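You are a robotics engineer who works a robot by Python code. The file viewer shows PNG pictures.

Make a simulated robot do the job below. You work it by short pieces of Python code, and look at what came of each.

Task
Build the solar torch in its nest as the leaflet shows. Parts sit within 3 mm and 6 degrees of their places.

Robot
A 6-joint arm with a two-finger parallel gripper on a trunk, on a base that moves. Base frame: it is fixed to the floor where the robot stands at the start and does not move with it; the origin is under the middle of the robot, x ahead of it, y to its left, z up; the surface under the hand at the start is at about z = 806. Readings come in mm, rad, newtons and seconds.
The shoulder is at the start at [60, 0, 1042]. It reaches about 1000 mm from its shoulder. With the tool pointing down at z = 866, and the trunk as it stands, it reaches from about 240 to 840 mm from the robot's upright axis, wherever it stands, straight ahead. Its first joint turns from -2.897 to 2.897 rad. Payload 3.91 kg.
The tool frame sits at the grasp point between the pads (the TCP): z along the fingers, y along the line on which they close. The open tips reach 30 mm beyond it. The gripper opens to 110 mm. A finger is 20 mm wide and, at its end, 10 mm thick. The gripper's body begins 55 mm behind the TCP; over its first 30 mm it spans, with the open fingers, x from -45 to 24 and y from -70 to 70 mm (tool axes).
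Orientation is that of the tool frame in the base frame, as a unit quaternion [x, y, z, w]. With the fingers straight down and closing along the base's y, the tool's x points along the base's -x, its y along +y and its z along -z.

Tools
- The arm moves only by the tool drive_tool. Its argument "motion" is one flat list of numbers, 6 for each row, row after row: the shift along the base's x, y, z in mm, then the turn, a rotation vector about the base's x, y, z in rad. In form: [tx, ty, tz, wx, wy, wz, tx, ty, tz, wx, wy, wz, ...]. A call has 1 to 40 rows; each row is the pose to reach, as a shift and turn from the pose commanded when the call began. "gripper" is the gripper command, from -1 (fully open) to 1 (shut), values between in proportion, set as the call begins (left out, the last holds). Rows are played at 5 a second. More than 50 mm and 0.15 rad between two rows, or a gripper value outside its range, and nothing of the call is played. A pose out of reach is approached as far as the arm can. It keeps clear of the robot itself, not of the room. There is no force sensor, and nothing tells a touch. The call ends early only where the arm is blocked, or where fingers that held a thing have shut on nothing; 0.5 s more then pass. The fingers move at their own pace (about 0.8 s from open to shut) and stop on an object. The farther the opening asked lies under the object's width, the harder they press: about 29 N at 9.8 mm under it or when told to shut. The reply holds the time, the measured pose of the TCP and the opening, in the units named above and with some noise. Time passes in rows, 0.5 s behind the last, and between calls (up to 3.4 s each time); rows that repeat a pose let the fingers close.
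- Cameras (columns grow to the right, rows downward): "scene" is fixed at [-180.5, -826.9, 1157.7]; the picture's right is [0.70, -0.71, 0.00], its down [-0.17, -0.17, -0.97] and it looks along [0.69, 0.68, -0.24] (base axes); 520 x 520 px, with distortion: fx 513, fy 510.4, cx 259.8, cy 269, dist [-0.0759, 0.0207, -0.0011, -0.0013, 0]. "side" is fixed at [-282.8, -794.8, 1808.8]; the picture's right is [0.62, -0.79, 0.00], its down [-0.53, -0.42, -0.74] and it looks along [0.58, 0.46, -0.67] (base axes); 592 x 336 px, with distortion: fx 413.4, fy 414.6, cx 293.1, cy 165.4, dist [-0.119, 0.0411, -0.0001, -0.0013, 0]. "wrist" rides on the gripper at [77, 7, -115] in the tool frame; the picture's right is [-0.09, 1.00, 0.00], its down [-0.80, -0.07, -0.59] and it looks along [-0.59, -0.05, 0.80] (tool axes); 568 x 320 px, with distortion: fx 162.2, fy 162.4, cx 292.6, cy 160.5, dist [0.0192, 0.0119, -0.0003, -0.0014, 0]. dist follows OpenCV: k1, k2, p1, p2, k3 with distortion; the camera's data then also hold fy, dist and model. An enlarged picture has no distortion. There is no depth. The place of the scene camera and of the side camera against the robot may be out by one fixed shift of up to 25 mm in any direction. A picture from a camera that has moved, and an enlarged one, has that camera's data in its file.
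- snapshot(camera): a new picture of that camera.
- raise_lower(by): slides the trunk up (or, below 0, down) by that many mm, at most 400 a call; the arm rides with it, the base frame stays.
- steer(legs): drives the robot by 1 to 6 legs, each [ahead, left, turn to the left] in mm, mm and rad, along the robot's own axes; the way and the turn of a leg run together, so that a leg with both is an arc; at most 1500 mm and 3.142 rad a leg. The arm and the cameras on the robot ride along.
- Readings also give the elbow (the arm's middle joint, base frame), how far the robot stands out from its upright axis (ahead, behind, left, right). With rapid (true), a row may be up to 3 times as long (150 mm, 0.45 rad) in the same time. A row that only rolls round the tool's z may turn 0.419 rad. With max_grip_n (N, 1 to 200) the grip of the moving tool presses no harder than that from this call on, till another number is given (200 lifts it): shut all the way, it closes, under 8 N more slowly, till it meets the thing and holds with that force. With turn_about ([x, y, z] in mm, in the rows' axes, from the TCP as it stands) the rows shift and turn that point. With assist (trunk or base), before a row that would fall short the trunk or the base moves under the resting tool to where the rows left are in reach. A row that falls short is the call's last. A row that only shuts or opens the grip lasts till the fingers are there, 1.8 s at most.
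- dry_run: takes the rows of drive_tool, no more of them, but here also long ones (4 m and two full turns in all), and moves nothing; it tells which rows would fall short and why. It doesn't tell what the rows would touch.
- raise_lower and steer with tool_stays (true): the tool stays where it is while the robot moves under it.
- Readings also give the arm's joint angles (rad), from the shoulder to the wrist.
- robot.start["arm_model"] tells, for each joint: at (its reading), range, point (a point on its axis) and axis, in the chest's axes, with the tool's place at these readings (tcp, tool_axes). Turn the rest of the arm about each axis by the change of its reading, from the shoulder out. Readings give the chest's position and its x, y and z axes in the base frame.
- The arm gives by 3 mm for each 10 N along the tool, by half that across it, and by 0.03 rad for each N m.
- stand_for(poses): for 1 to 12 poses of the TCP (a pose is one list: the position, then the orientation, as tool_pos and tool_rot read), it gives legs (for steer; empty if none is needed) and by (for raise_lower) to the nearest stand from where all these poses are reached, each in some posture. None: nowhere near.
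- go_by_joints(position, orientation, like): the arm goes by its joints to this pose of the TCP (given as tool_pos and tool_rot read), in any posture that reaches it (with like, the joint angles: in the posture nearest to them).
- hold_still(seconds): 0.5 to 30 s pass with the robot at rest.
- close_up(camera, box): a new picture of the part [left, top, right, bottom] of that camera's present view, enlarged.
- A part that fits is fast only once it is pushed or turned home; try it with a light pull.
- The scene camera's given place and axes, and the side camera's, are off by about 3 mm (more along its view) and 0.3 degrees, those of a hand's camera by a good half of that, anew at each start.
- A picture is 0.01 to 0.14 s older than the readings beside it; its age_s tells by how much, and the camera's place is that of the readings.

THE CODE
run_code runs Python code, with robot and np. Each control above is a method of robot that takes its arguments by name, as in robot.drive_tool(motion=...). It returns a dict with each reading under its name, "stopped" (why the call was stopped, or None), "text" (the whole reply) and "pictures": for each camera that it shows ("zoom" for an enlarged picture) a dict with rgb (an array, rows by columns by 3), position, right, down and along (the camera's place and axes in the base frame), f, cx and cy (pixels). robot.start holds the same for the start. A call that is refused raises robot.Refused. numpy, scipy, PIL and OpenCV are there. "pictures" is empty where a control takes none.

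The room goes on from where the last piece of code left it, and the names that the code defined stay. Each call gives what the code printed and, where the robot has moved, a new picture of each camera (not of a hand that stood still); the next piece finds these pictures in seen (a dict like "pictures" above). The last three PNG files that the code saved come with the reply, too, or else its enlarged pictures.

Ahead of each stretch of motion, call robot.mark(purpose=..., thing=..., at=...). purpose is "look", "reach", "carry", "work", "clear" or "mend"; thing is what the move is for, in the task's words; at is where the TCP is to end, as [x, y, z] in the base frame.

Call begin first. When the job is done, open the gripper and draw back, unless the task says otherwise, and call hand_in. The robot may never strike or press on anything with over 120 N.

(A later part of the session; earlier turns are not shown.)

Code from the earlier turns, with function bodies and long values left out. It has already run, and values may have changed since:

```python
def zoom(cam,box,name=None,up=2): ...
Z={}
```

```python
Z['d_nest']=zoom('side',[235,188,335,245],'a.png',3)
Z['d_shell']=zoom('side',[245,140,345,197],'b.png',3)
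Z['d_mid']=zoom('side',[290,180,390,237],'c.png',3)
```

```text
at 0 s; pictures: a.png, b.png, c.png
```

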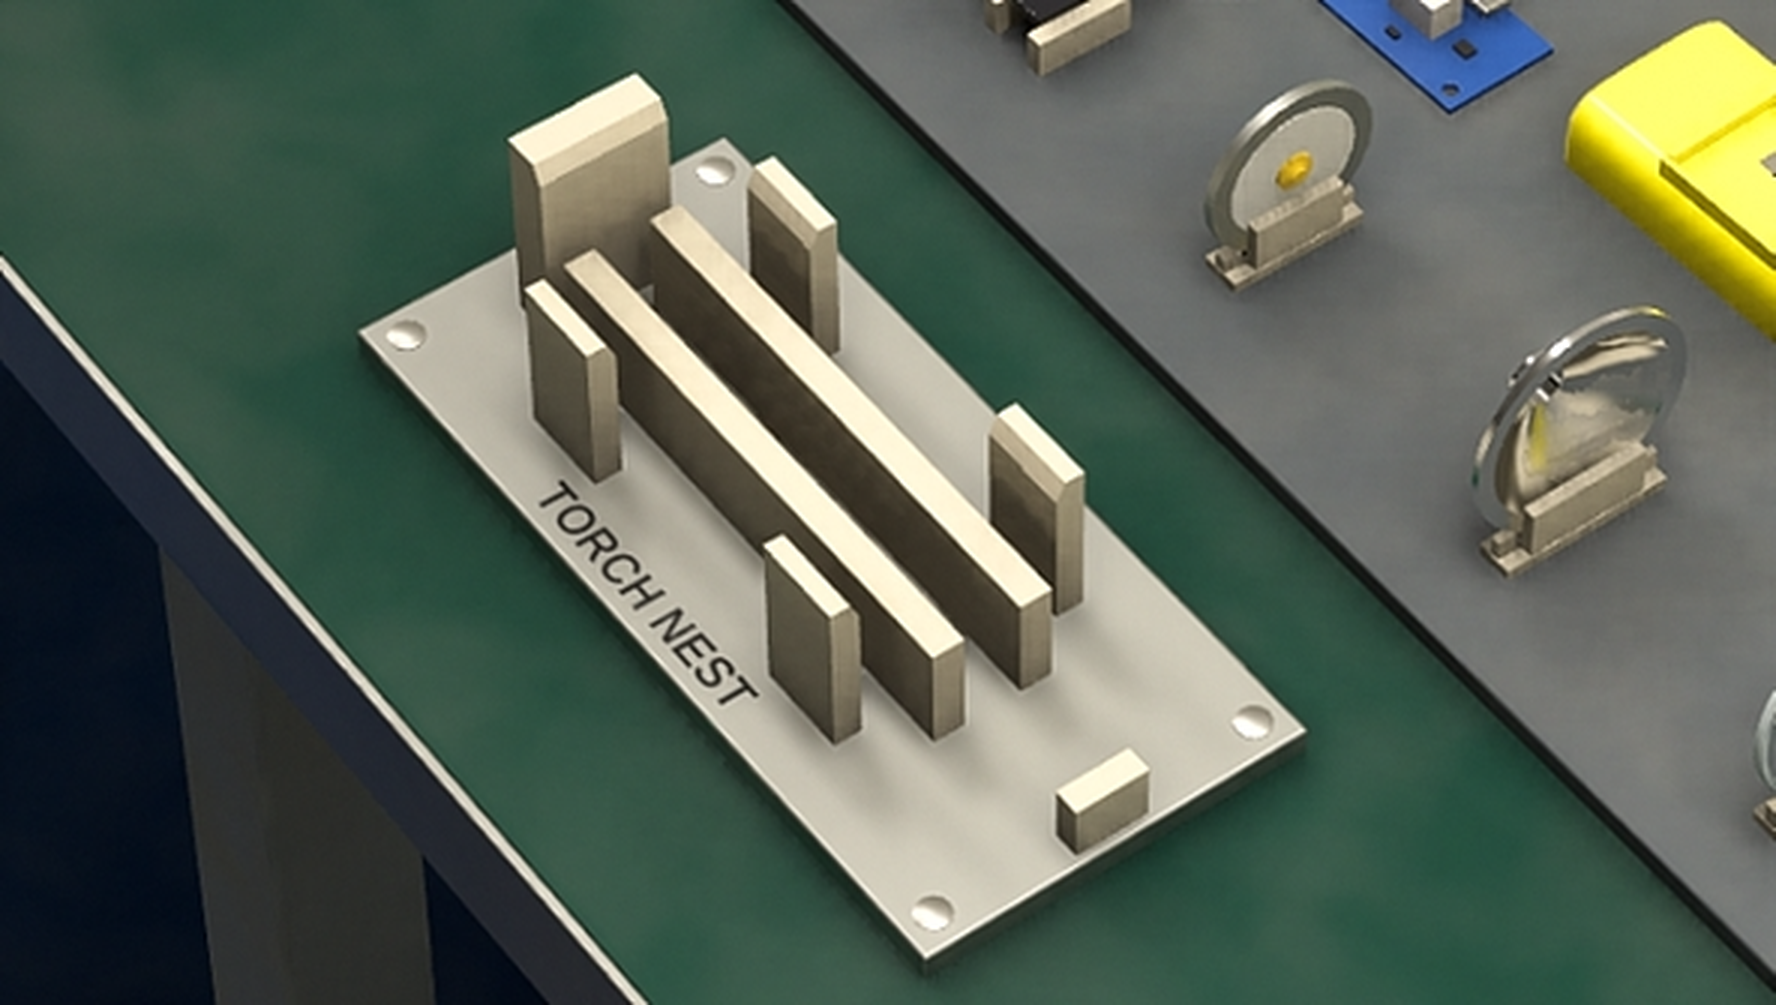

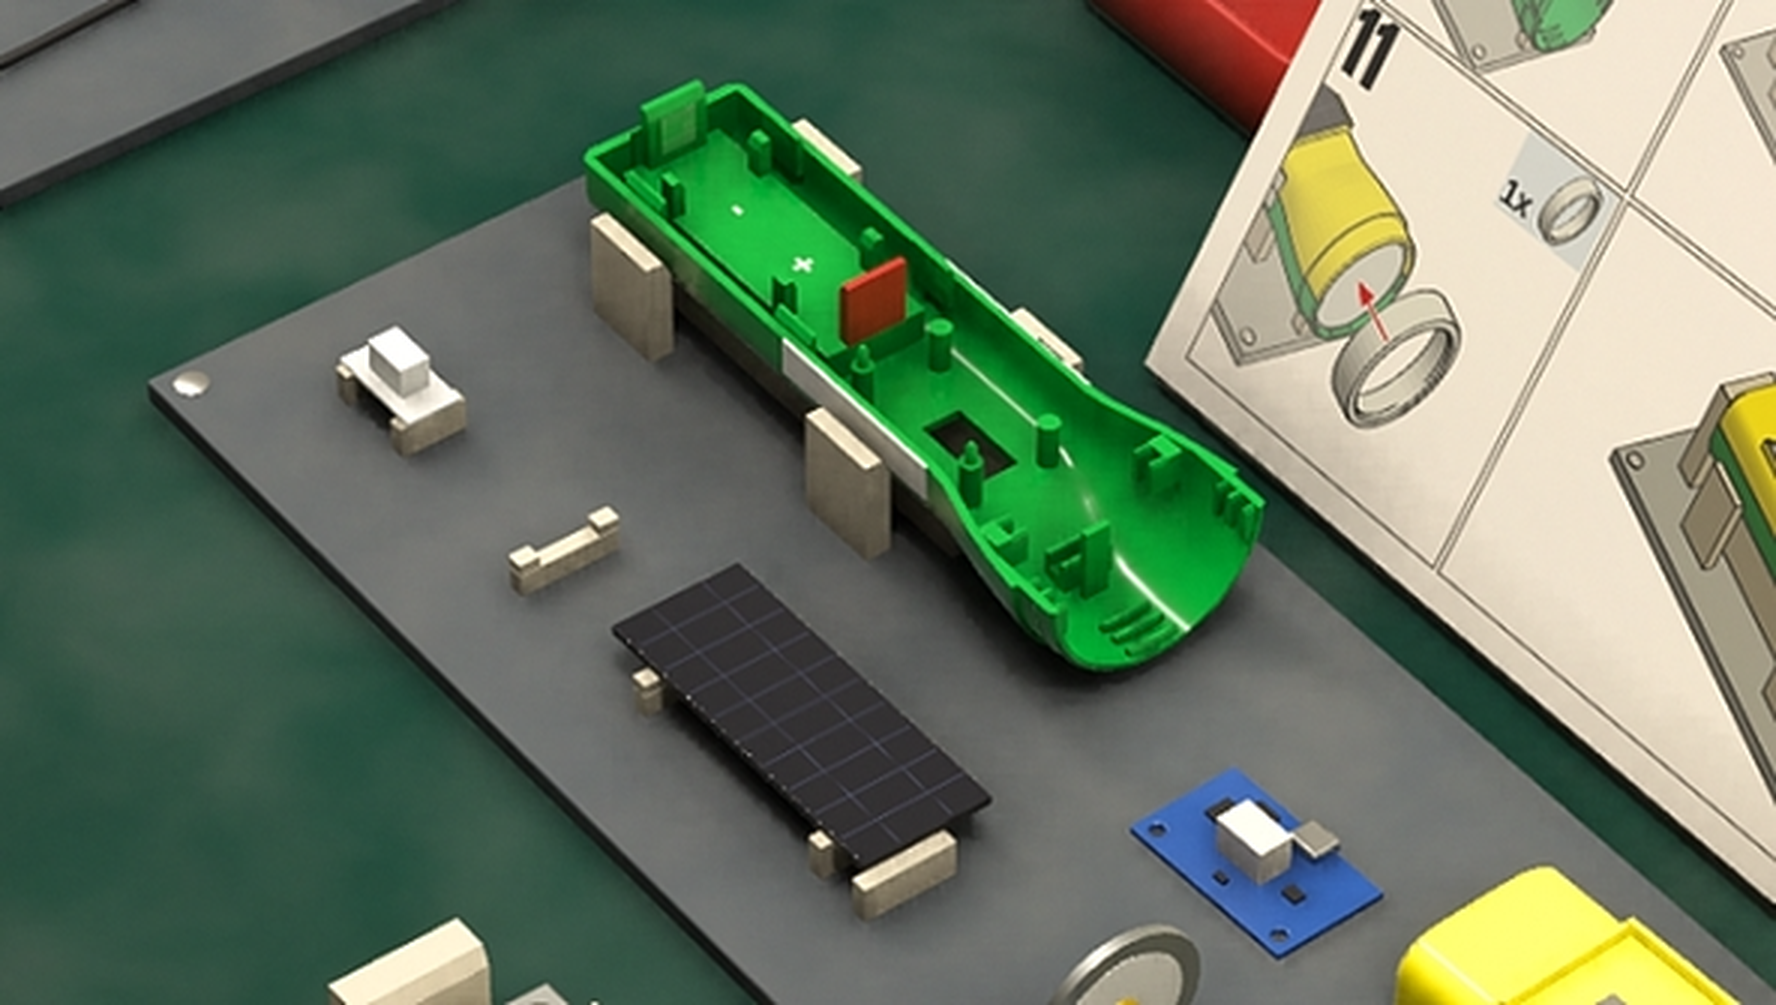

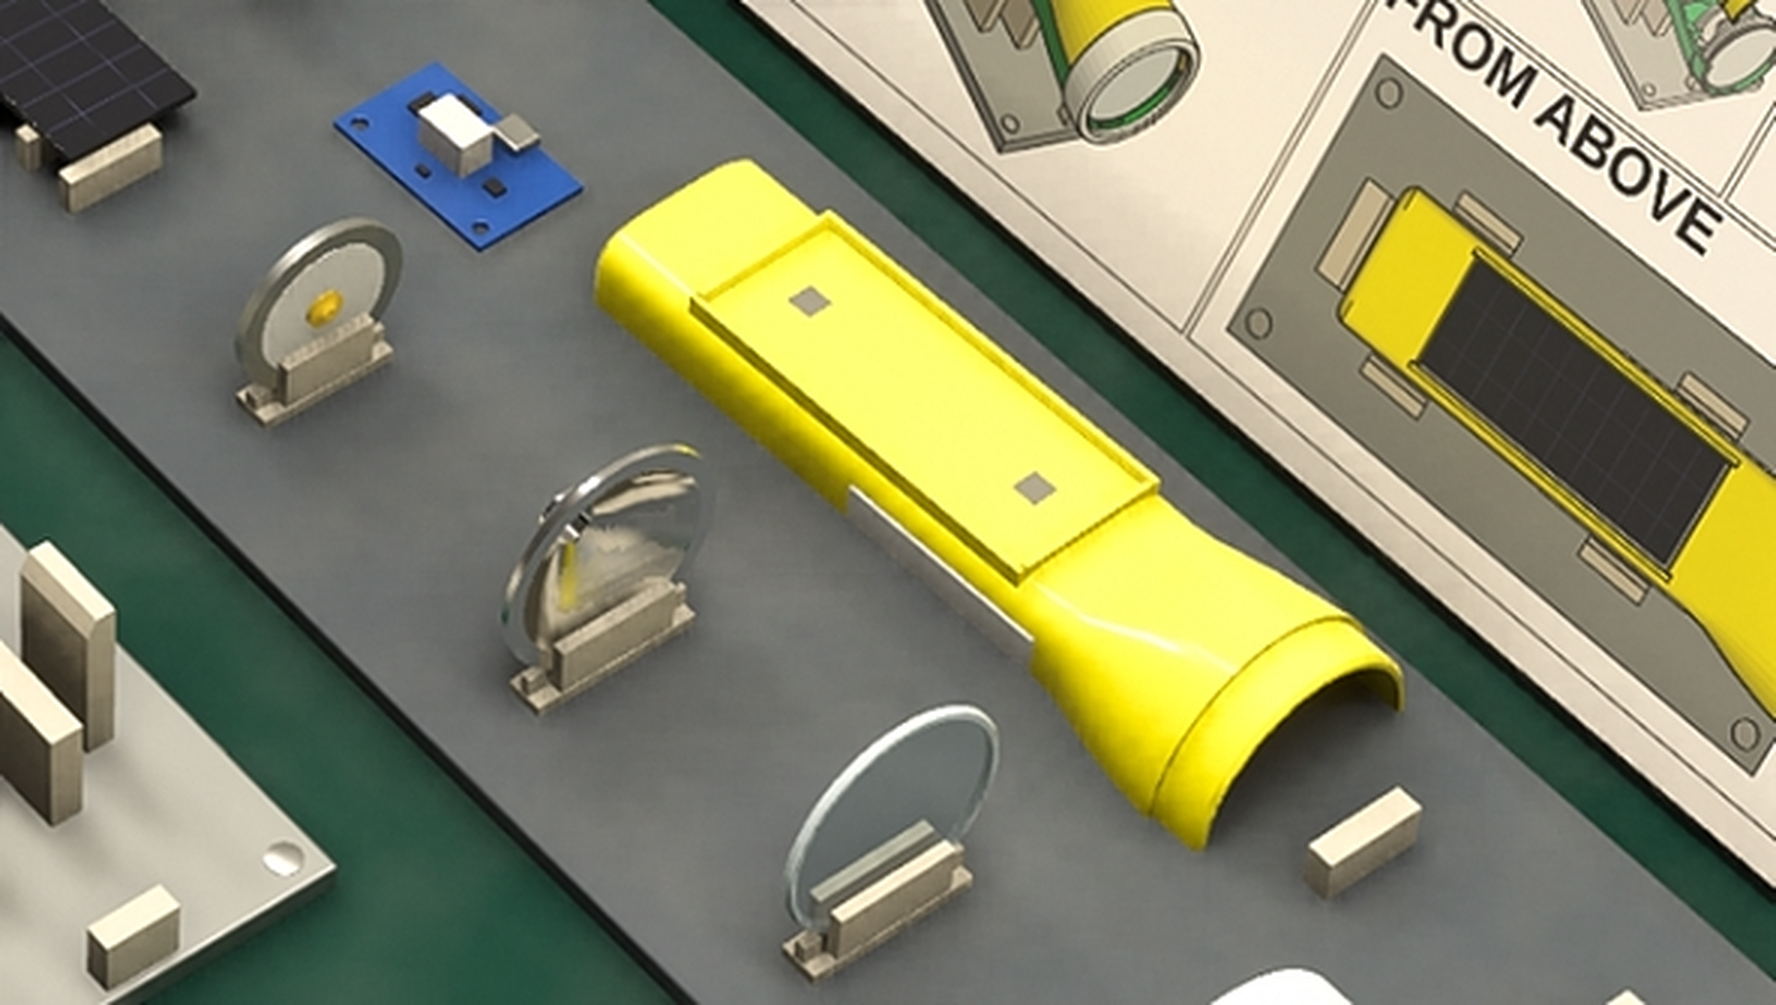

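```python
from scipy.spatial.transform import Rotation as Rot
from scipy.optimize import least_squares
np.set_printoptions(precision=2,suppress=True,linewidth=160)
def Rm(p): return np.array([p['right'],p['down'],p['along']]).T
def ray0(p,u,v,up=1):
    u=(u+0.5)/up-0.5; v=(v+0.5)/up-0.5
    d=np.array([(u-p['cx'])/p['f'],(v-p['cy'])/p.get('fy',p['f']),1.0])
    d=Rm(p)@d
    return np.array(p['position'],float),d/np.linalg.norm(d)
def tri(rays):
    A=np.zeros((3,3));b=np.zeros(3)
    for o,d in rays:
        M=np.eye(3)-np.outer(d,d);A+=M;b+=M@o
    X=np.linalg.solve(A,b)
    return X,[round(float(np.linalg.norm(np.cross(X-o,d))),2) for o,d in rays]
def atz(r,z):
    o,d=r; return o+d*(z-o[2])/d[2]
UP={'s':2,'d':3,'w':3}
obs={'A':[('s_nest',69,460),('d_nest',405,335),('w0b',1191,47)],
'B':[('s_nest',541,850),('d_nest',932,912)],
'C':[('s_nest',958,746),('d_nest',1252,721),('w0b',652,233)],
'D':[('d_nest',714,170),('w0b',1268,352)],
'T1':[('s_nest',213,48),('d_shell',191,383),('w0a',1293,279)],
}
for k,o in obs.items():
    rs=[ray0(Z[n],u,v,UP[n[0]]) for n,u,v in o]
    fx=[r for r,oo in zip(rs,o) if oo[0][0]!='w']
    print(k, tri(fx) if len(fx)>1 else None,[atz(r,812) for r in rs])
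print(atz(ray0(Z['w0b'],230,733,3),812),atz(ray0(Z['w0a'],1287,739,3),812),atz(ray0(Z['s_end'],505,944,2),812))
Z['s_grip0']=zoom('scene',[125,85,215,175],'a.png')
Z['d_grip0']=zoom('side',[160,35,270,97],'b.png',3)
Z['d_end']=zoom('side',[320,222,420,279],'c.png',3)
```

```text
A (array([ 350.2 , -150.95,  813.49]), [1.85, 1.85]) [array([ 354.44, -148.52,  812.  ]), array([ 349.46, -149.12,  812.  ]), array([ 345.7 , -135.32,  812.  ])]
B (array([ 307.34, -309.29,  812.86]), [1.17, 1.17]) [array([ 309.7 , -308.47,  812.  ]), array([ 306.85, -308.22,  812.  ])]
C (array([ 374.5 , -326.98,  812.3 ]), [1.01, 1.01]) [array([ 375.92, -327.03,  812.  ]), array([ 373.89, -326.21,  812.  ]), array([ 369.59, -310.5 ,  812.  ])]
D None [array([ 416.63, -167.01,  812.  ]), array([ 411.78, -152.43,  812.  ])]
T1 (array([509.04,   0.26, 814.17]), [2.14, 2.14]) [array([515.73,   4.97, 812.  ]), array([508.84,   3.03, 812.  ]), array([503.05,  15.73, 812.  ])]
[ 486.59 -577.28  812.  ] [635.56 -19.91 812.  ] [ 357.16 -558.39  812.  ]
at 0 s; pictures: a.png, b.png, c.png
```

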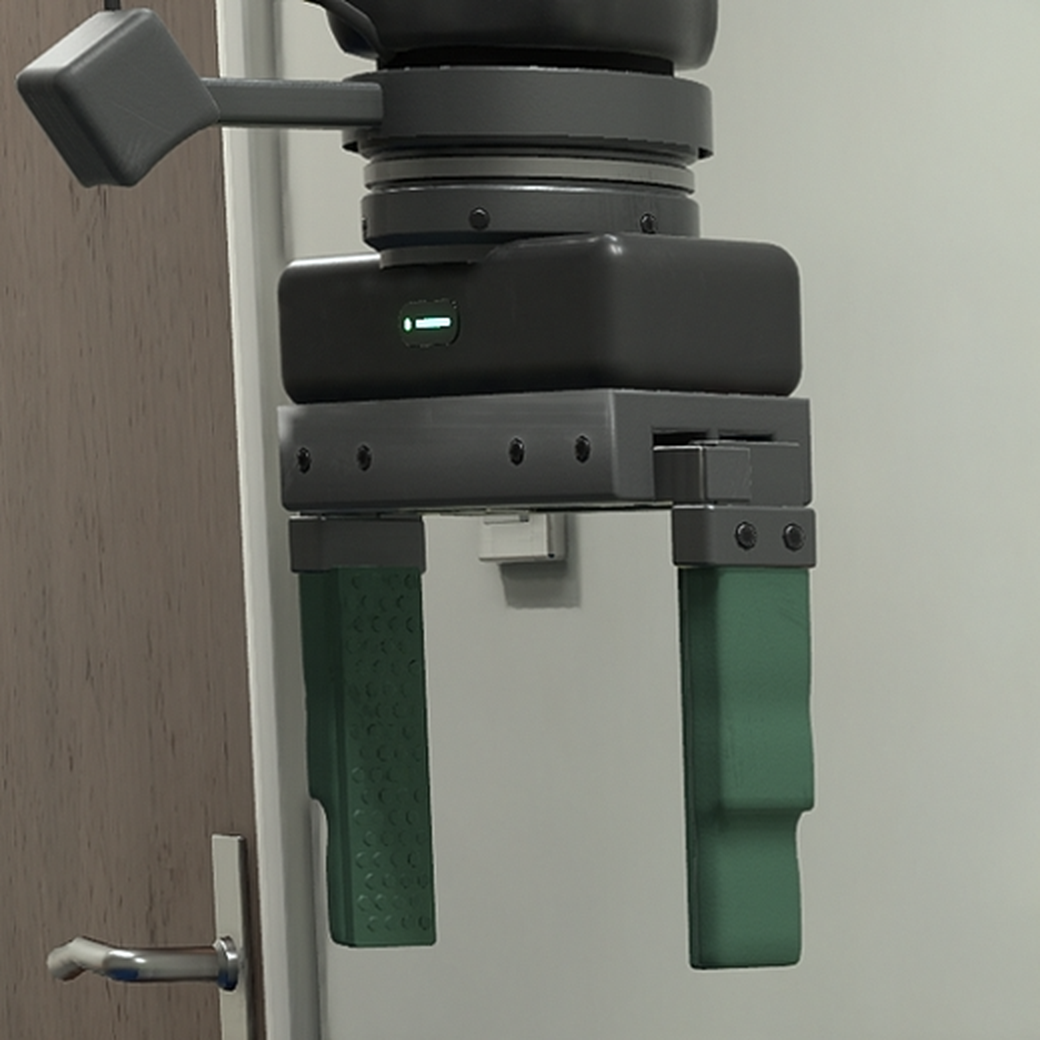

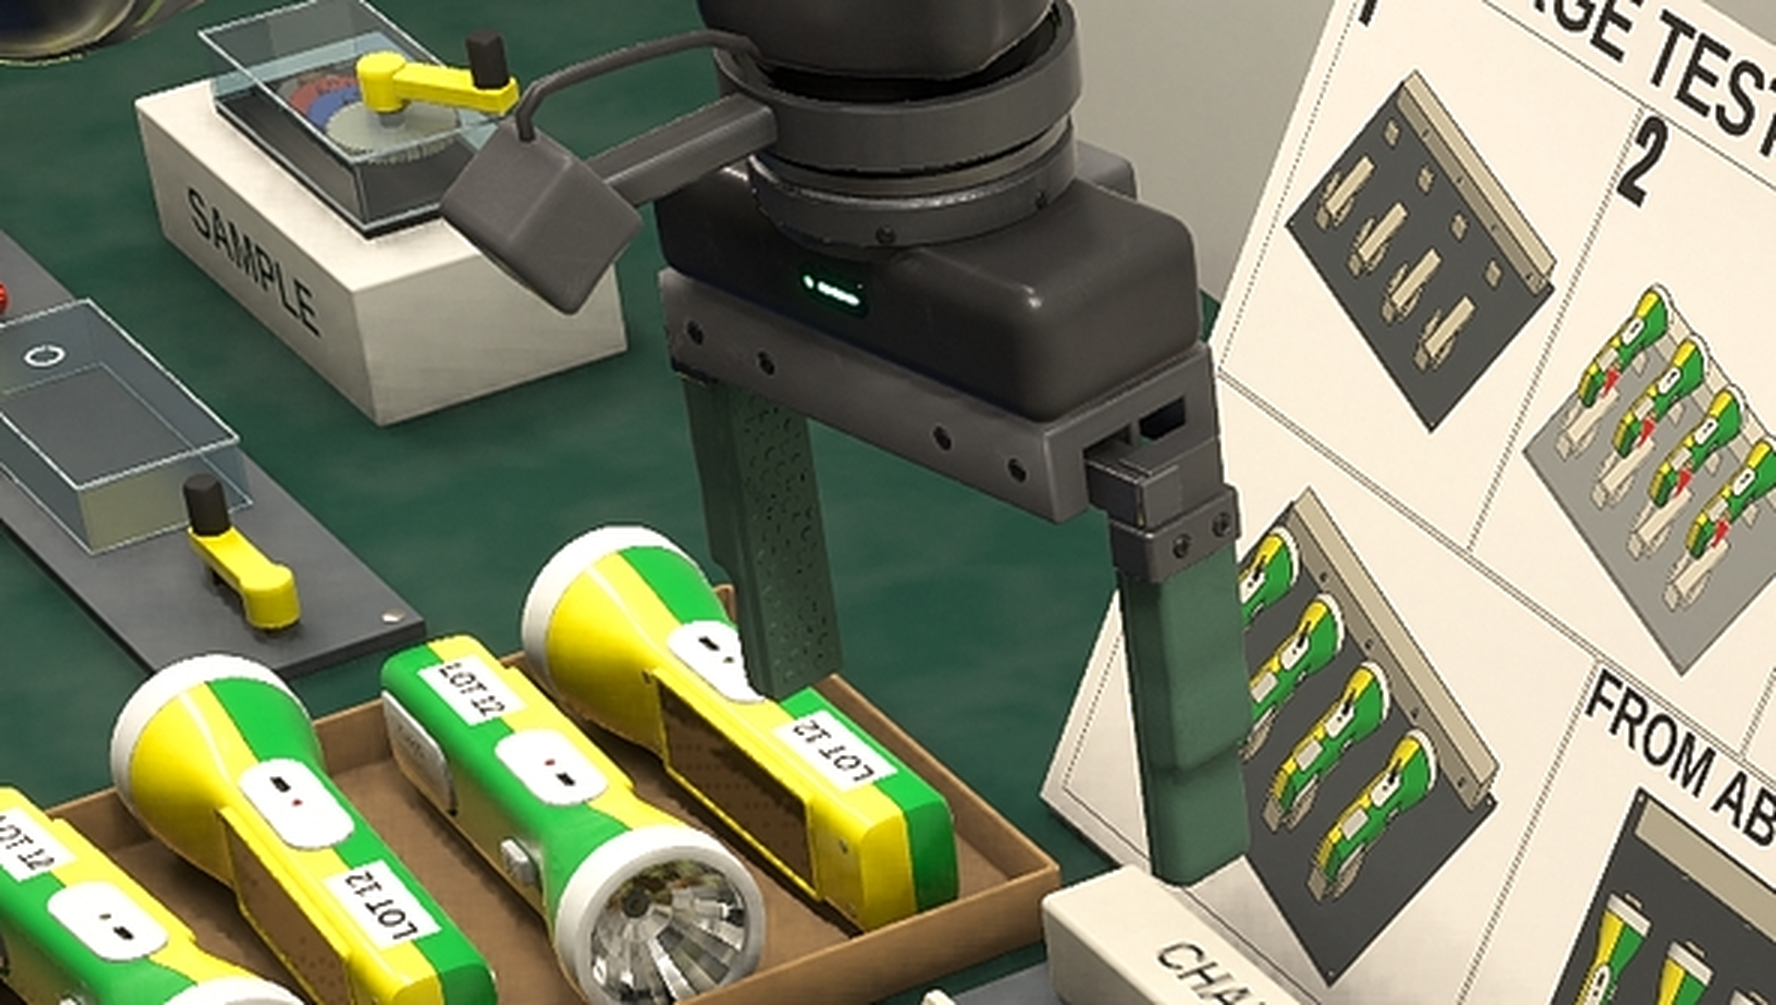

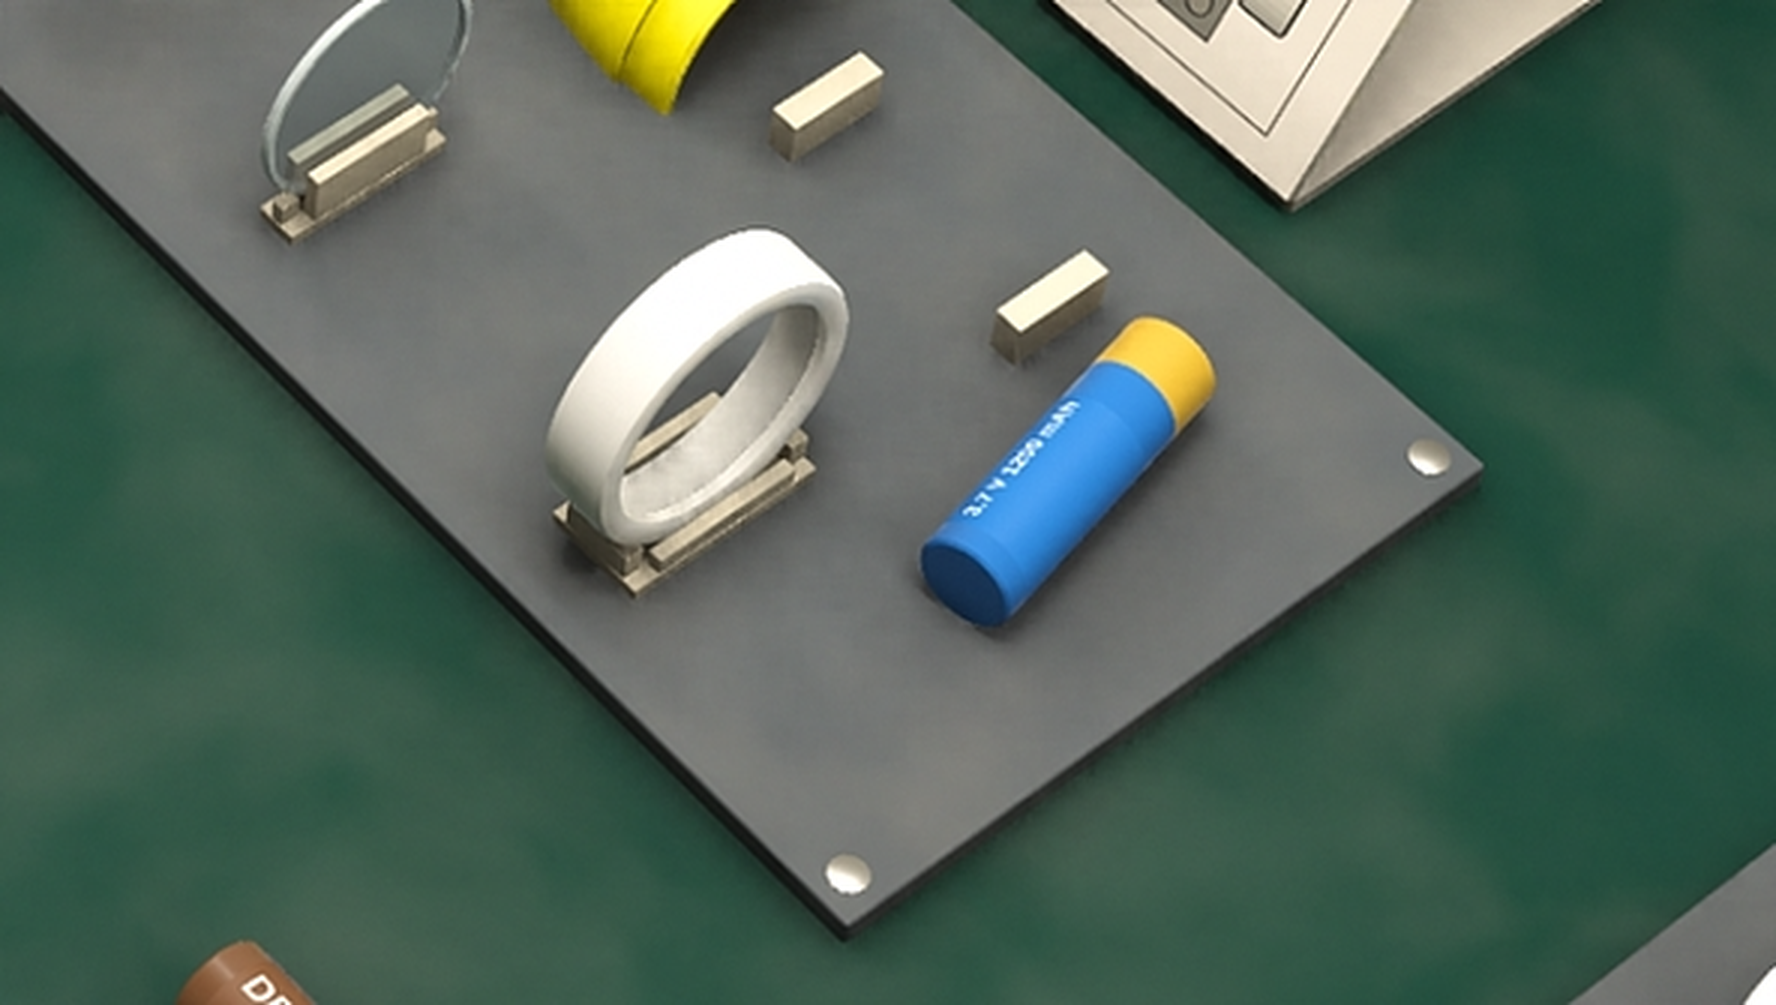

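```python
for i in range(5):
    r=robot.snapshot(camera='wrist')
    p=r['pictures']['wrist']
    print({k:v for k,v in r.items() if k!='pictures'}, p['position'],repr(p['along']*1000),repr(p['right']*1000))
print(robot.start['tool_pos'],robot.start['tool_rot'])
r=robot.dry_run(motion=[0,-100,-100,0,0,0.5])
print(r)
print([m for m in dir(robot) if not m.startswith('_')])
```

```text
{'stopped': None, 'text': 'taken', 'taken': ''} [ 413.2  137.  1247.7] array([ 591.8,  -53.4, -804.3]) array([ 87.8, 996.1,  -1.5])
{'stopped': None, 'text': 'taken', 'taken': ''} [ 413.2  137.  1247.7] array([ 591.8,  -53.4, -804.3]) array([ 87.8, 996.1,  -1.5])
{'stopped': None, 'text': 'taken', 'taken': ''} [ 413.2  137.  1247.7] array([ 591.8,  -53.4, -804.3]) array([ 87.8, 996.1,  -1.5])
{'stopped': None, 'text': 'taken', 'taken': ''} [ 413.2  137.  1247.7] array([ 591.8,  -53.4, -804.3]) array([ 87.8, 996.1,  -1.5])
{'stopped': None, 'text': 'taken', 'taken': ''} [ 413.2  137.  1247.7] array([ 591.8,  -53.4, -804.3]) array([ 87.8, 996.1,  -1.5])
[489.5, 128.0, 1133.5] [0.0, 1.0, 0.0, 0.0]
{'stopped': None, 'text': 'every row is in reach', 'every row is in reach': '', 'pictures': {}}
['Refused', 'start']
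at 0 s; pictures: scene, wrist, side
```

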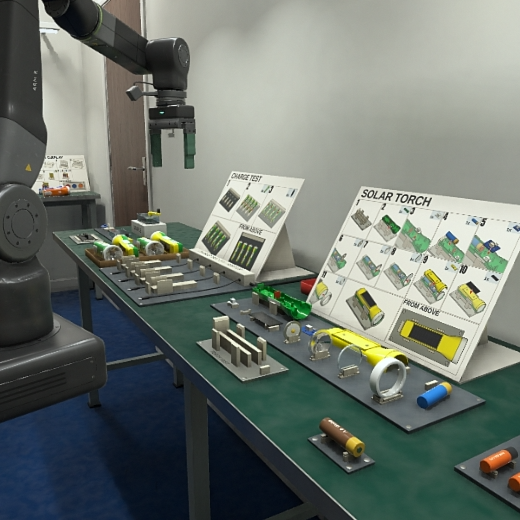

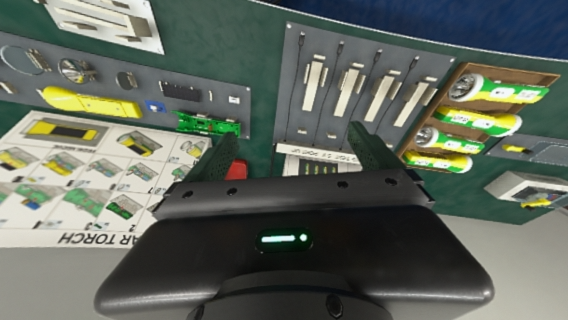

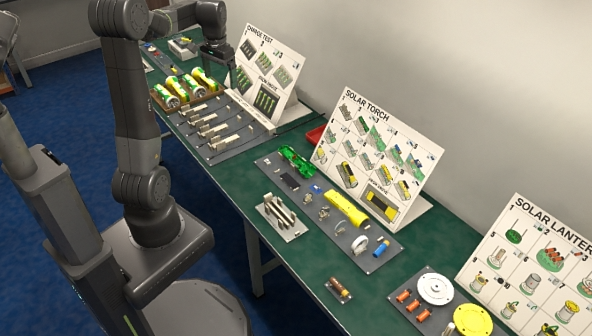

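```python
CAM={'s':0,'d':1,'w':2}
for k in Z: Z[k]['cam']=k[0]; Z[k]['up']=UP[k[0]]; Z[k]['st']=0
ST=[dict(pos=np.array(robot.start['tool_pos']),R=Rot.from_quat(robot.start['tool_rot']).as_matrix(),w=robot.start['pictures']['wrist'])]
OBS={}
def add(name,*o):
    OBS.setdefault(name,{})
    for n,u,v in o: OBS[name][n]=(u,v)
for k,o in obs.items(): add(k,*o)
add('T2',('w0a',1287,739)); add('T3',('w0b',230,733),('d_end',1428,457)); add('T4',('s_end',505,944),('d_end',847,873))
for n,a,b in [('es1',(196,196),(509,139)),('es2',(350,170),(637,73)),('es3',(371,183),(661,97)),('es4',(216,211),(532,165)),
 ('r1',(578,593),(934,657)),('r2',(615,584),(963,640)),('r3',(689,568),(1022,606)),('r4',(726,560),(1051,589)),('r5',(347,325),(651,220)),('r6',(381,319),(679,205)),
 ('b1',(705,729),(1057,795)),('b2',(800,707),(1130,749)),('b3',(819,722),(1149,768)),('b4',(724,745),(1077,814)),
 ('p1a',(186,313),(526,288)),('p1b',(239,352),(588,358)),('p2a',(395,470),(764,544)),('p2b',(457,516),(832,617)),
 ('p3a',(486,257),(773,156)),('p3b',(544,292),(836,221)),('p4a',(710,403),(1017,403)),('p4b',(777,445),(1084,474))]:
    add(n,('s_nest',*a),('d_nest',*b))
add('r1',('w0b',582,28)); add('r2',('w0b',597,61)); add('r3',('w0b',626,123)); add('r4',('w0b',640,155))
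add('b4',('w0b',486,27)); add('b3',('w0b',524,104))
add('pan1',('s_shell',275,565),('d_shell',612,628),('w0a',817,288))
add('pan2',('s_shell',420,535),('d_shell',737,563),('w0a',835,407))
add('pan3',('s_shell',670,673),('d_shell',992,797),('w0a',509,355))
add('pan4',('s_shell',513,702),('d_shell',862,866),('w0a',480,232))
add('pcb1',('d_shell',1130,829),('w0a',499,415)); add('pcb2',('d_shell',1234,766),('w0a',527,508)); add('pcb3',('d_shell',1383,893),('w0a',365,489)); add('pcb4',('d_shell',1279,955),('w0a',331,393),('s_shell',988,812))
add('pcbh1',('d_shell',1157,829),('w0a',486,428)); add('pcbh2',('d_shell',1279,935),('w0a',349,408),('s_shell',988,798))
add('ypad1',('s_mid',778,361),('d_mid',810,300),('w0b',966,788)); add('ypad2',('s_end',74,106),('d_mid',1035,488),('w0b',781,765))
add('k1',('s_end',665,501),('d_end',995,311)); add('k2',('s_end',772,467),('d_end',1086,250)); add('k3',('s_end',802,482),('d_end',1109,271)); add('k4',('s_end',695,517),('d_end',1018,333))
add('g1',('s_grip0',304,459),('d_grip0',695,331));add('g2',('s_grip0',364,457),('d_grip0',766,362));add('g3',('s_grip0',517,451),('d_grip0',942,437));add('g4',('s_grip0',583,448),('d_grip0',1017,469))
add('g5',('s_grip0',746,535),('d_grip0',1181,546));add('g6',('s_grip0',794,537),('d_grip0',1222,523))
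def Zm(name,cam,box,file=None,up=None):
    c={'scene':'s','side':'d','wrist':'w'}[cam]
    up=up or UP[c]
    p=zoom(cam,box,file,up); p['cam']=c;p['up']=up;p['st']=len(ST)-1; Z[name]=p; return p
Zm('w0g','wrist',[170,100,420,240],'a.png')
Zm('w0c','wrist',[265,10,475,150],'b.png')
Zm('d_ch','side',[150,85,300,170],'c.png')
```

```text
at 0 s; pictures: a.png, b.png, c.png
```

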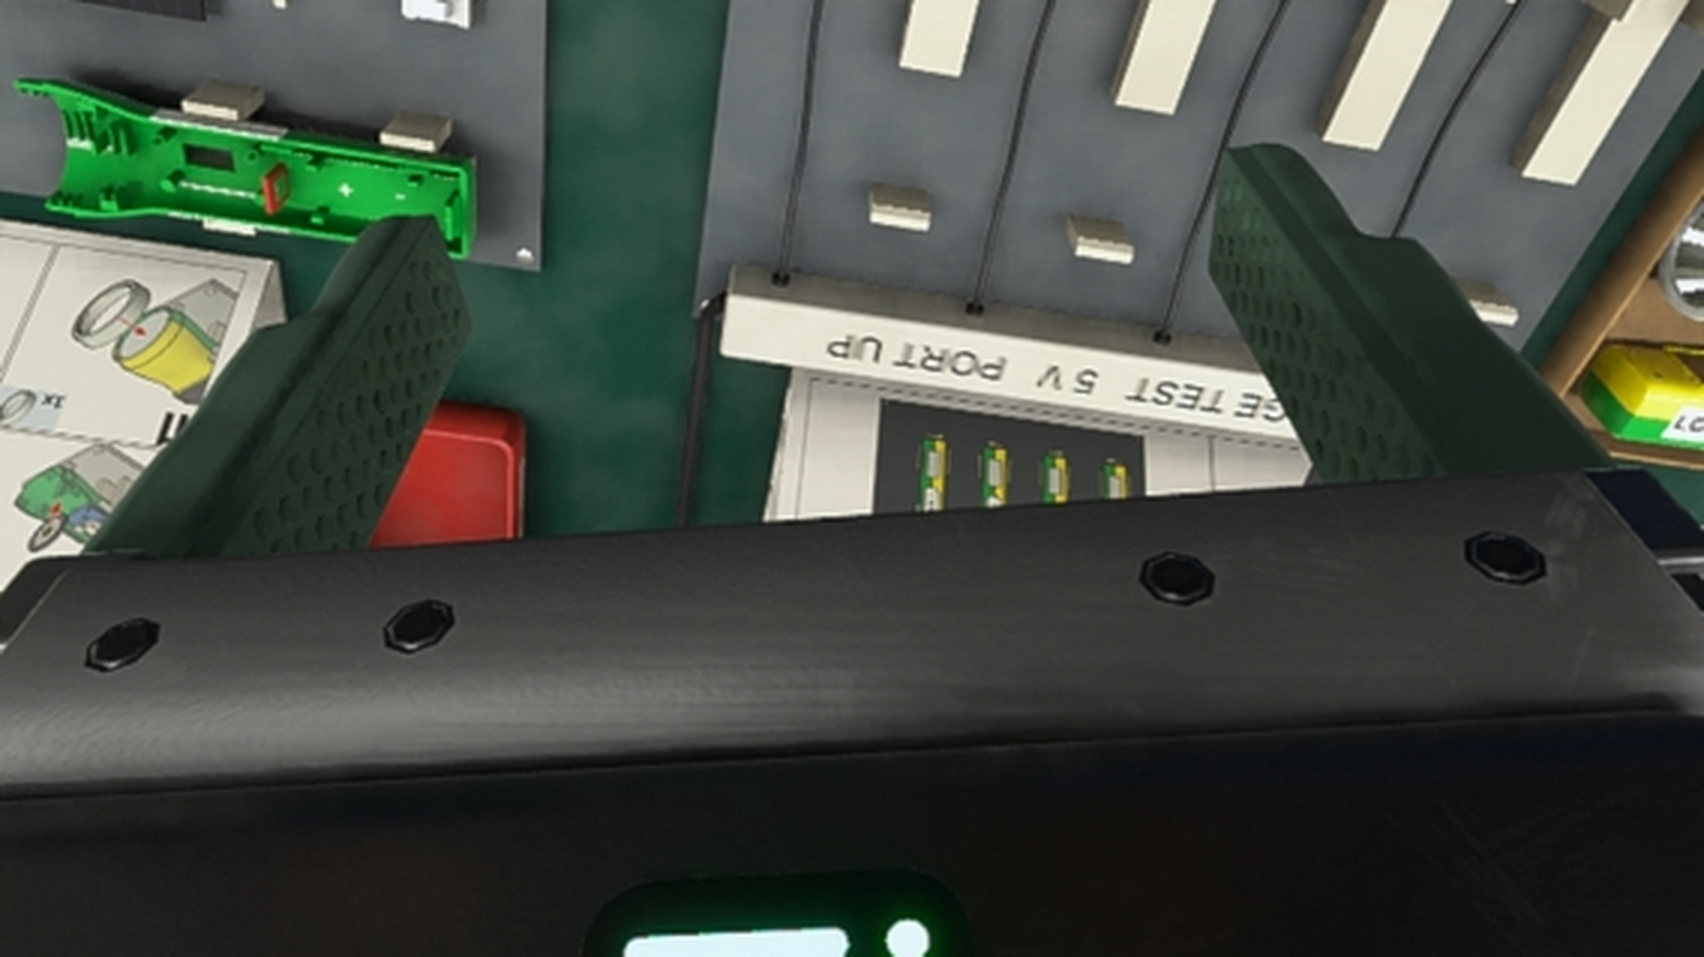

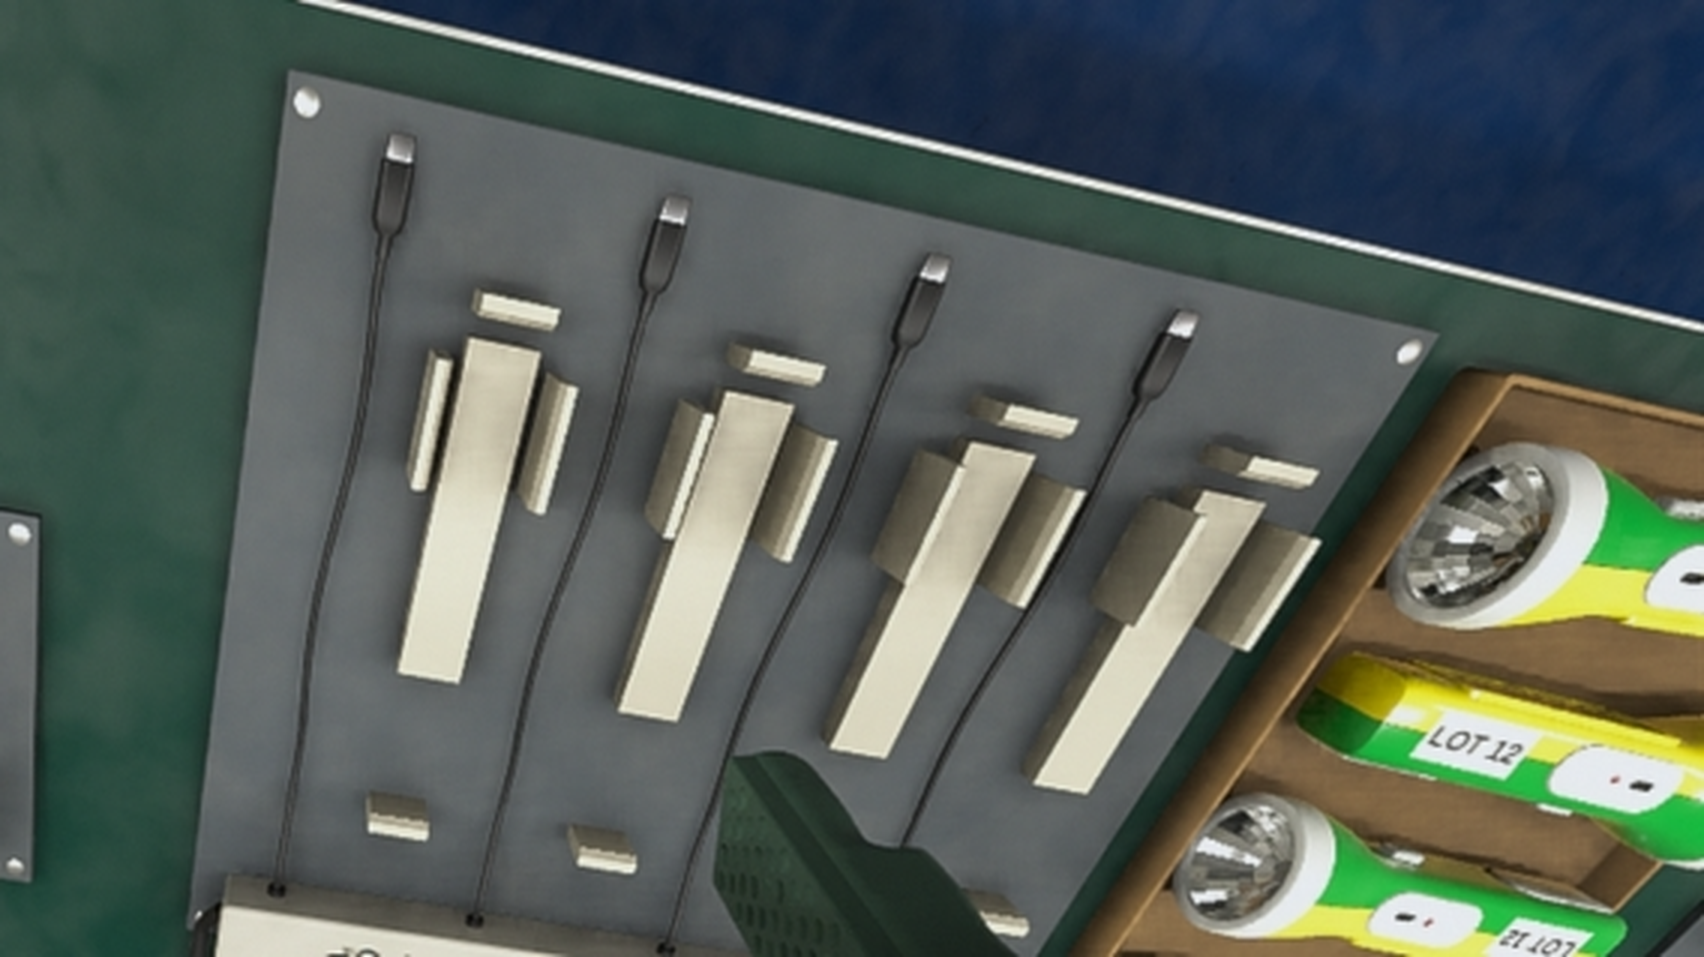

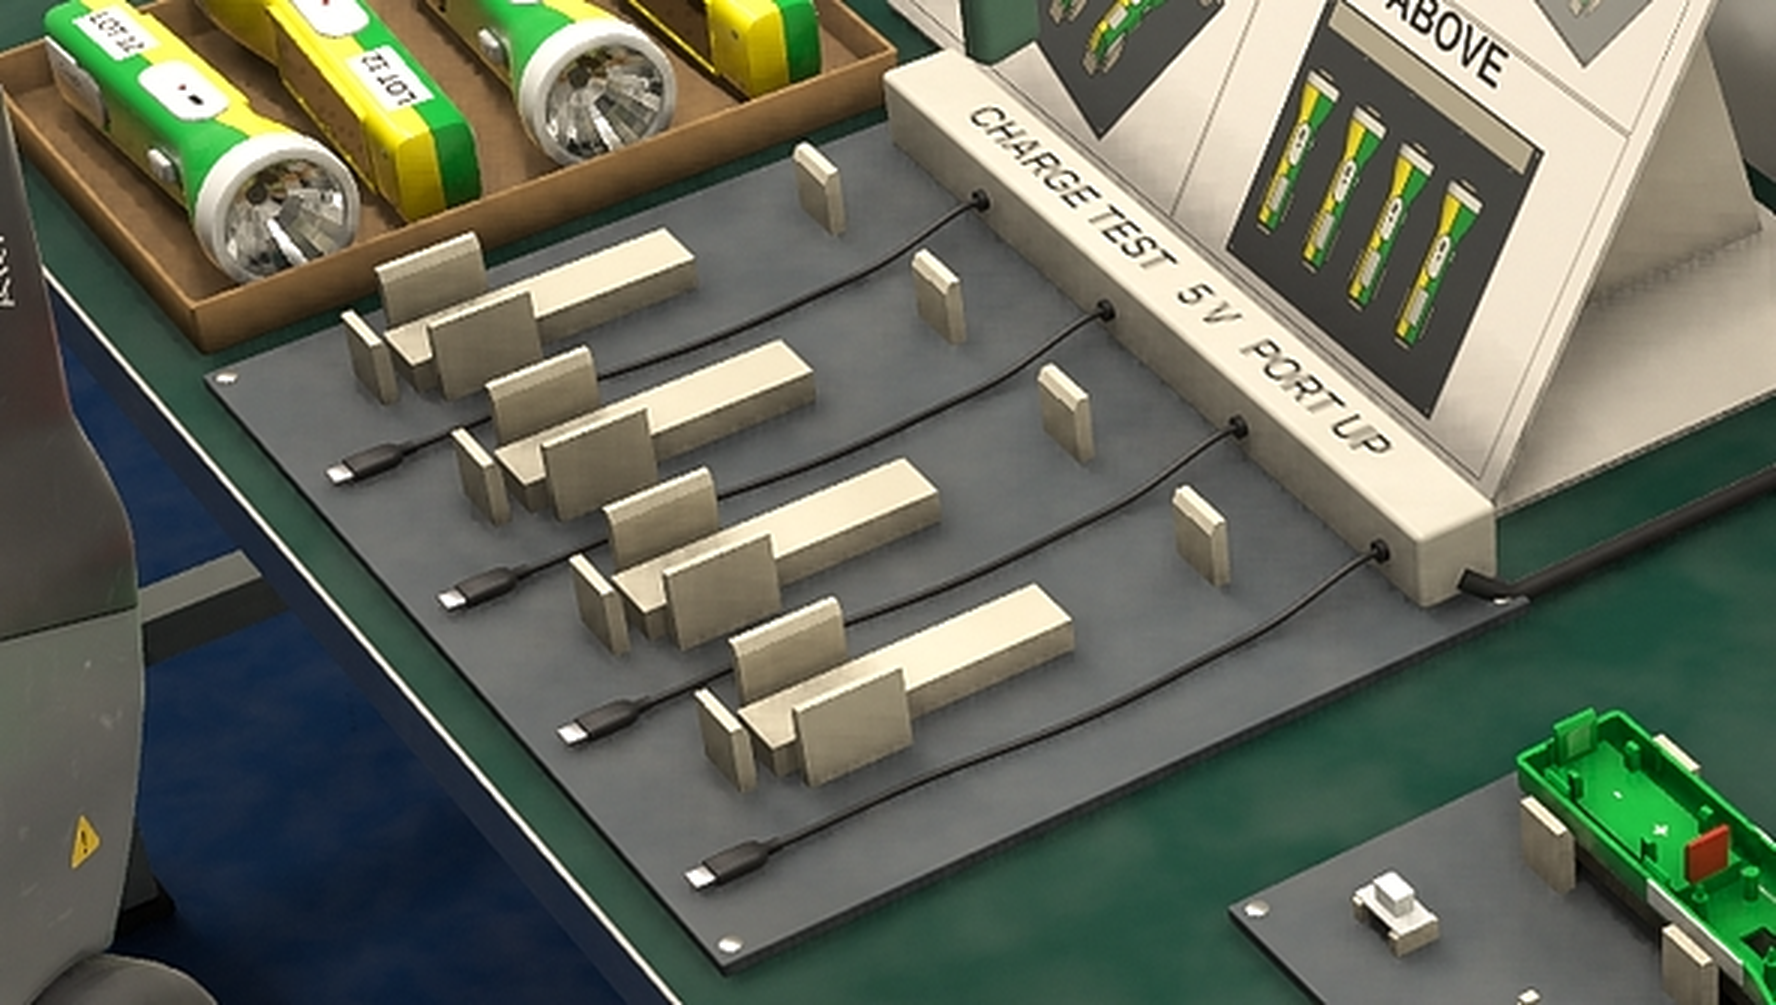

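```python
add('g1',('w0g',1506,557));add('g2',('w0g',1177,577));add('g3',('w0g',418,626));add('g4',('w0g',122,643))
add('c1',('w0c',307,102),('d_ch',730,945));add('c2',('w0c',1409,351),('d_ch',227,377))
add('c3',('w0c',398,672),('d_ch',1073,621));add('c4',('w0c',459,684),('d_ch',1036,584));add('c5',('w0c',1086,794),('d_ch',665,227));add('c6',('w0c',1034,785),('d_ch',694,259))
TOOLPTS={'g1','g2','g3','g4'}
for k in ['g5','g6']: OBS.pop(k,None)
PAR=dict(S=np.zeros(3),s=np.zeros(6),d=np.zeros(6),w=np.zeros(6),st={})
PTS={}
def rv(v): return Rot.from_rotvec(v).as_matrix()
def toolpose(i,P=None):
    P=P or PAR
    e=P['st'].get(i,np.zeros(6))
    return ST[i]['pos']+e[:3], rv(e[3:]*1e-3)@ST[i]['R']
def campose(p,P=None):
    P=P or PAR
    c=p['cam']
    if c!='w':
        return p['position']+P['S']+P[c][:3], rv(P[c][3:]*1e-3)@Rm(p)
    s=ST[p['st']]
    m=s['R'].T@(p['position']-s['pos'])+P['w'][:3]; M=rv(P['w'][3:]*1e-3)@s['R'].T@Rm(p)
    t,R=toolpose(p['st'],P)
    return t+R@m, R@M
def proj(p,X,P=None,cp=None):
    if isinstance(p,str): p=Z[p]
    o,R=cp or campose(p,P)
    x=(np.asarray(X,float)-o)@R
    uv=np.stack([x[...,0]/x[...,2]*p['f']+p['cx'],x[...,1]/x[...,2]*p['f']+p['cy']],-1)
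    return (uv+0.5)*p['up']-0.5
def ray(n,u,v):
    p=Z[n];o,R=campose(p)
    u=(u+0.5)/p['up']-0.5; v=(v+0.5)/p['up']-0.5
    d=R@np.array([(u-p['cx'])/p['f'],(v-p['cy'])/p['f'],1.0])
    return o,d/np.linalg.norm(d)
LEVEL=[['A','B','C','D'],['T1','T2','T3','T4'],['r1','r2','r3','r4','r5','r6'],['c1','c2'],['c3','c4','c5','c6'],['p1a','p1b','p2a','p2b','p3a','p3b','p4a','p4b'],['pcb1','pcb2','pcb3','pcb4','pcbh1','pcbh2'],['es1','es2','es3','es4'],['b1','b2','b3','b4']]
SIG_ST=np.array([0.3,0.3,0.3,1.,1.,1.])
def BA(verbose=True,thr=3):
    from scipy.sparse import lil_matrix
    names=[k for k in OBS if len(OBS[k])>=2 or any(k in L for L in LEVEL)]
    for k in names:
        if k not in PTS:
            rs=[ray(n,*uv) for n,uv in OBS[k].items()]
            if k in TOOLPTS:
                rs=[(toolpose(Z[n]['st'])[1].T@(r[0]-toolpose(Z[n]['st'])[0]),toolpose(Z[n]['st'])[1].T@r[1]) for r,n in zip(rs,OBS[k])]
            PTS[k]=tri(rs)[0] if len(rs)>1 else atz(rs[0],812)
    sts=sorted({Z[n]['st'] for k in names for n in OBS[k] if Z[n]['cam']=='w' or k in TOOLPTS})
    pics=sorted({n for k in names for n in OBS[k]})
    idx={k:i for i,k in enumerate(names)}
    bypic={n:[k for k in names if n in OBS[k]] for n in pics}
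    arr={n:(np.array([idx[k] for k in bypic[n]]),np.array([OBS[k][n] for k in bypic[n]],float),np.array([k in TOOLPTS for k in bypic[n]])) for n in pics}
    x0=np.concatenate([PAR['S'],PAR['s'],PAR['d'],PAR['w']]+[PAR['st'].get(i,np.zeros(6)) for i in sts]+[PTS[k] for k in names])
    def unp(x):
        P=dict(S=x[:3],s=x[3:9],d=x[9:15],w=x[15:21],st={i:x[21+6*j:27+6*j] for j,i in enumerate(sts)})
        return P,x[21+6*len(sts):].reshape(-1,3)
    def res(x,rep=False):
        P,X=unp(x); r=[]
        for n in pics:
            ii,uv,tp=arr[n]; Y=X[ii].copy()
            if tp.any():
                t,R=toolpose(Z[n]['st'],P); Y[tp]=t+Y[tp]@R.T
            e=proj(Z[n],Y,P)-uv
            if rep:
                for k,ee in zip(bypic[n],e):
                    if np.linalg.norm(ee)>thr: print('  big',k,n,ee)
            r.append(e.ravel()/1.3)
        if rep: print('rms px',np.sqrt(np.mean(np.concatenate(r)**2))*1.3)
        r+= [P['S']/14,P['s']/[3,3,3,5,5,5],P['d']/[3,3,3,5,5,5],P['w']/[1.5,1.5,1.5,3,3,3]]
        r+=[P['st'][i]/SIG_ST for i in sts]
        for L in LEVEL:
            z=X[[idx[k] for k in L if k in idx],2]; r.append((z-z.mean())/0.1)
        g=[X[idx[k]] for k in ['g1','g2','g3','g4']]
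        r.append(np.array([g[0][1]+g[3][1],g[1][1]+g[2][1]]+[g[i][0]-g[0][0] for i in (1,2,3)]+[g[i][2]-g[0][2] for i in (1,2,3)])/0.1)
        for k,(v,s) in KNOWN.items():
            if k in idx: r.append((X[idx[k]]-v)/s)
        return np.concatenate(r)
    sol=least_squares(res,x0,loss='soft_l1',f_scale=2.0,max_nfev=30)
    P,X=unp(sol.x); PAR.update(P)
    for k in names: PTS[k]=X[idx[k]]
    if verbose:
        res(sol.x,True)
        print({k:v for k,v in P.items() if k!='st'}); print({i:P['st'][i] for i in sts[-6:]})
KNOWN={}
BA()
for k in PTS: print(k,PTS[k])
```

```text
big c1 d_ch [-0.23 -9.05]
  big c5 d_ch [0.22 6.  ]
  big p4a d_nest [-0.93  2.86]
  big T1 s_nest [-1.46 -3.12]
  big p3a s_nest [-0.35 -3.39]
  big pcbh2 s_shell [0.87 3.41]
  big T1 w0a [-3.33  0.96]
  big T2 w0a [  7.75 -16.71]
  big pan1 w0a [-0.85  3.23]
  big c2 w0c [-0.7  -4.73]
rms px 1.7632253695631448
{'S': array([-1.14, -2.21,  2.02]), 's': array([-2.34, -1.17,  3.19, -6.84,  2.09,  5.76]), 'd': array([ 1.26, -0.94, -1.24,  1.69,  0.98,  2.37]), 'w': array([-6.56, -1.28, -2.08,  1.26,  1.41, -0.86])}
{0: array([-0.42, -3.93,  1.08, -0.83,  1.31,  0.68])}
A [ 350.14 -146.16  808.83]
B [ 307.51 -306.11  808.86]
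C [ 374.67 -324.27  808.86]
D [ 417.45 -163.77  808.8 ]
T1 [509.73   7.13 809.15]
T2 [638.18 -23.79 809.3 ]
T3 [ 493.18 -593.85  809.29]
T4 [ 358.67 -557.49  809.3 ]
es1 [ 367.91 -159.2   854.46]
es2 [ 394.96 -166.72  854.44]
es3 [ 393.08 -174.12  854.44]
es4 [ 365.71 -166.83  854.45]
r1 [ 336.82 -283.13  831.87]
r2 [ 342.9  -284.69  831.88]
r3 [ 354.98 -288.    831.87]
r4 [ 361.17 -289.65  831.86]
r5 [ 384.51 -177.64  831.91]
r6 [ 390.55 -179.28  831.9 ]
b1 [ 333.04 -313.28  821.2 ]
b2 [ 348.61 -317.11  821.16]
b3 [ 347.26 -322.29  821.14]
b4 [ 332.11 -318.3   821.1 ]
p1a [ 348.91 -179.28  844.5 ]
p1b [ 343.35 -198.92  844.53]
p2a [ 329.46 -251.31  844.48]
p2b [ 324.14 -270.91  844.49]
p3a [ 401.34 -193.36  844.48]
p3b [ 396.23 -212.65  844.5 ]
p4a [ 381.89 -265.52  844.49]
p4b [ 376.57 -284.95  844.51]
pan1 [ 500.05 -114.17  818.13]
pan2 [ 529.38 -121.75  818.59]
pan3 [ 508.35 -202.13  819.03]
pan4 [ 478.93 -193.6   818.88]
pcb1 [ 525.95 -222.2   809.25]
pcb2 [ 552.04 -228.09  809.29]
pcb3 [ 542.13 -270.88  809.31]
pcb4 [ 516.34 -264.78  809.33]
pcbh1 [ 528.86 -226.8   809.32]
pcbh2 [ 520.4  -261.66  809.39]
ypad1 [ 531.   -329.46  824.99]
ypad2 [ 517.39 -387.81  825.24]
k1 [ 466.55 -522.01  819.19]
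k2 [ 488.28 -527.68  818.95]
k3 [ 486.58 -533.15  819.1 ]
k4 [ 464.77 -527.56  819.33]
g1 [ 16.3   46.18 -63.97]
g2 [ 16.32  25.34 -63.93]
g3 [ 16.26 -25.36 -64.04]
g4 [ 16.27 -46.19 -64.03]
c1 [396.9  124.57 811.37]
c2 [491.19 482.34 811.44]
c3 [569.95 143.39 818.3 ]
c4 [576.63 166.79 818.3 ]
c5 [643.36 420.28 818.33]
c6 [638.01 398.83 818.29]
at 0 s; pictures: none, as the robot has not moved
```

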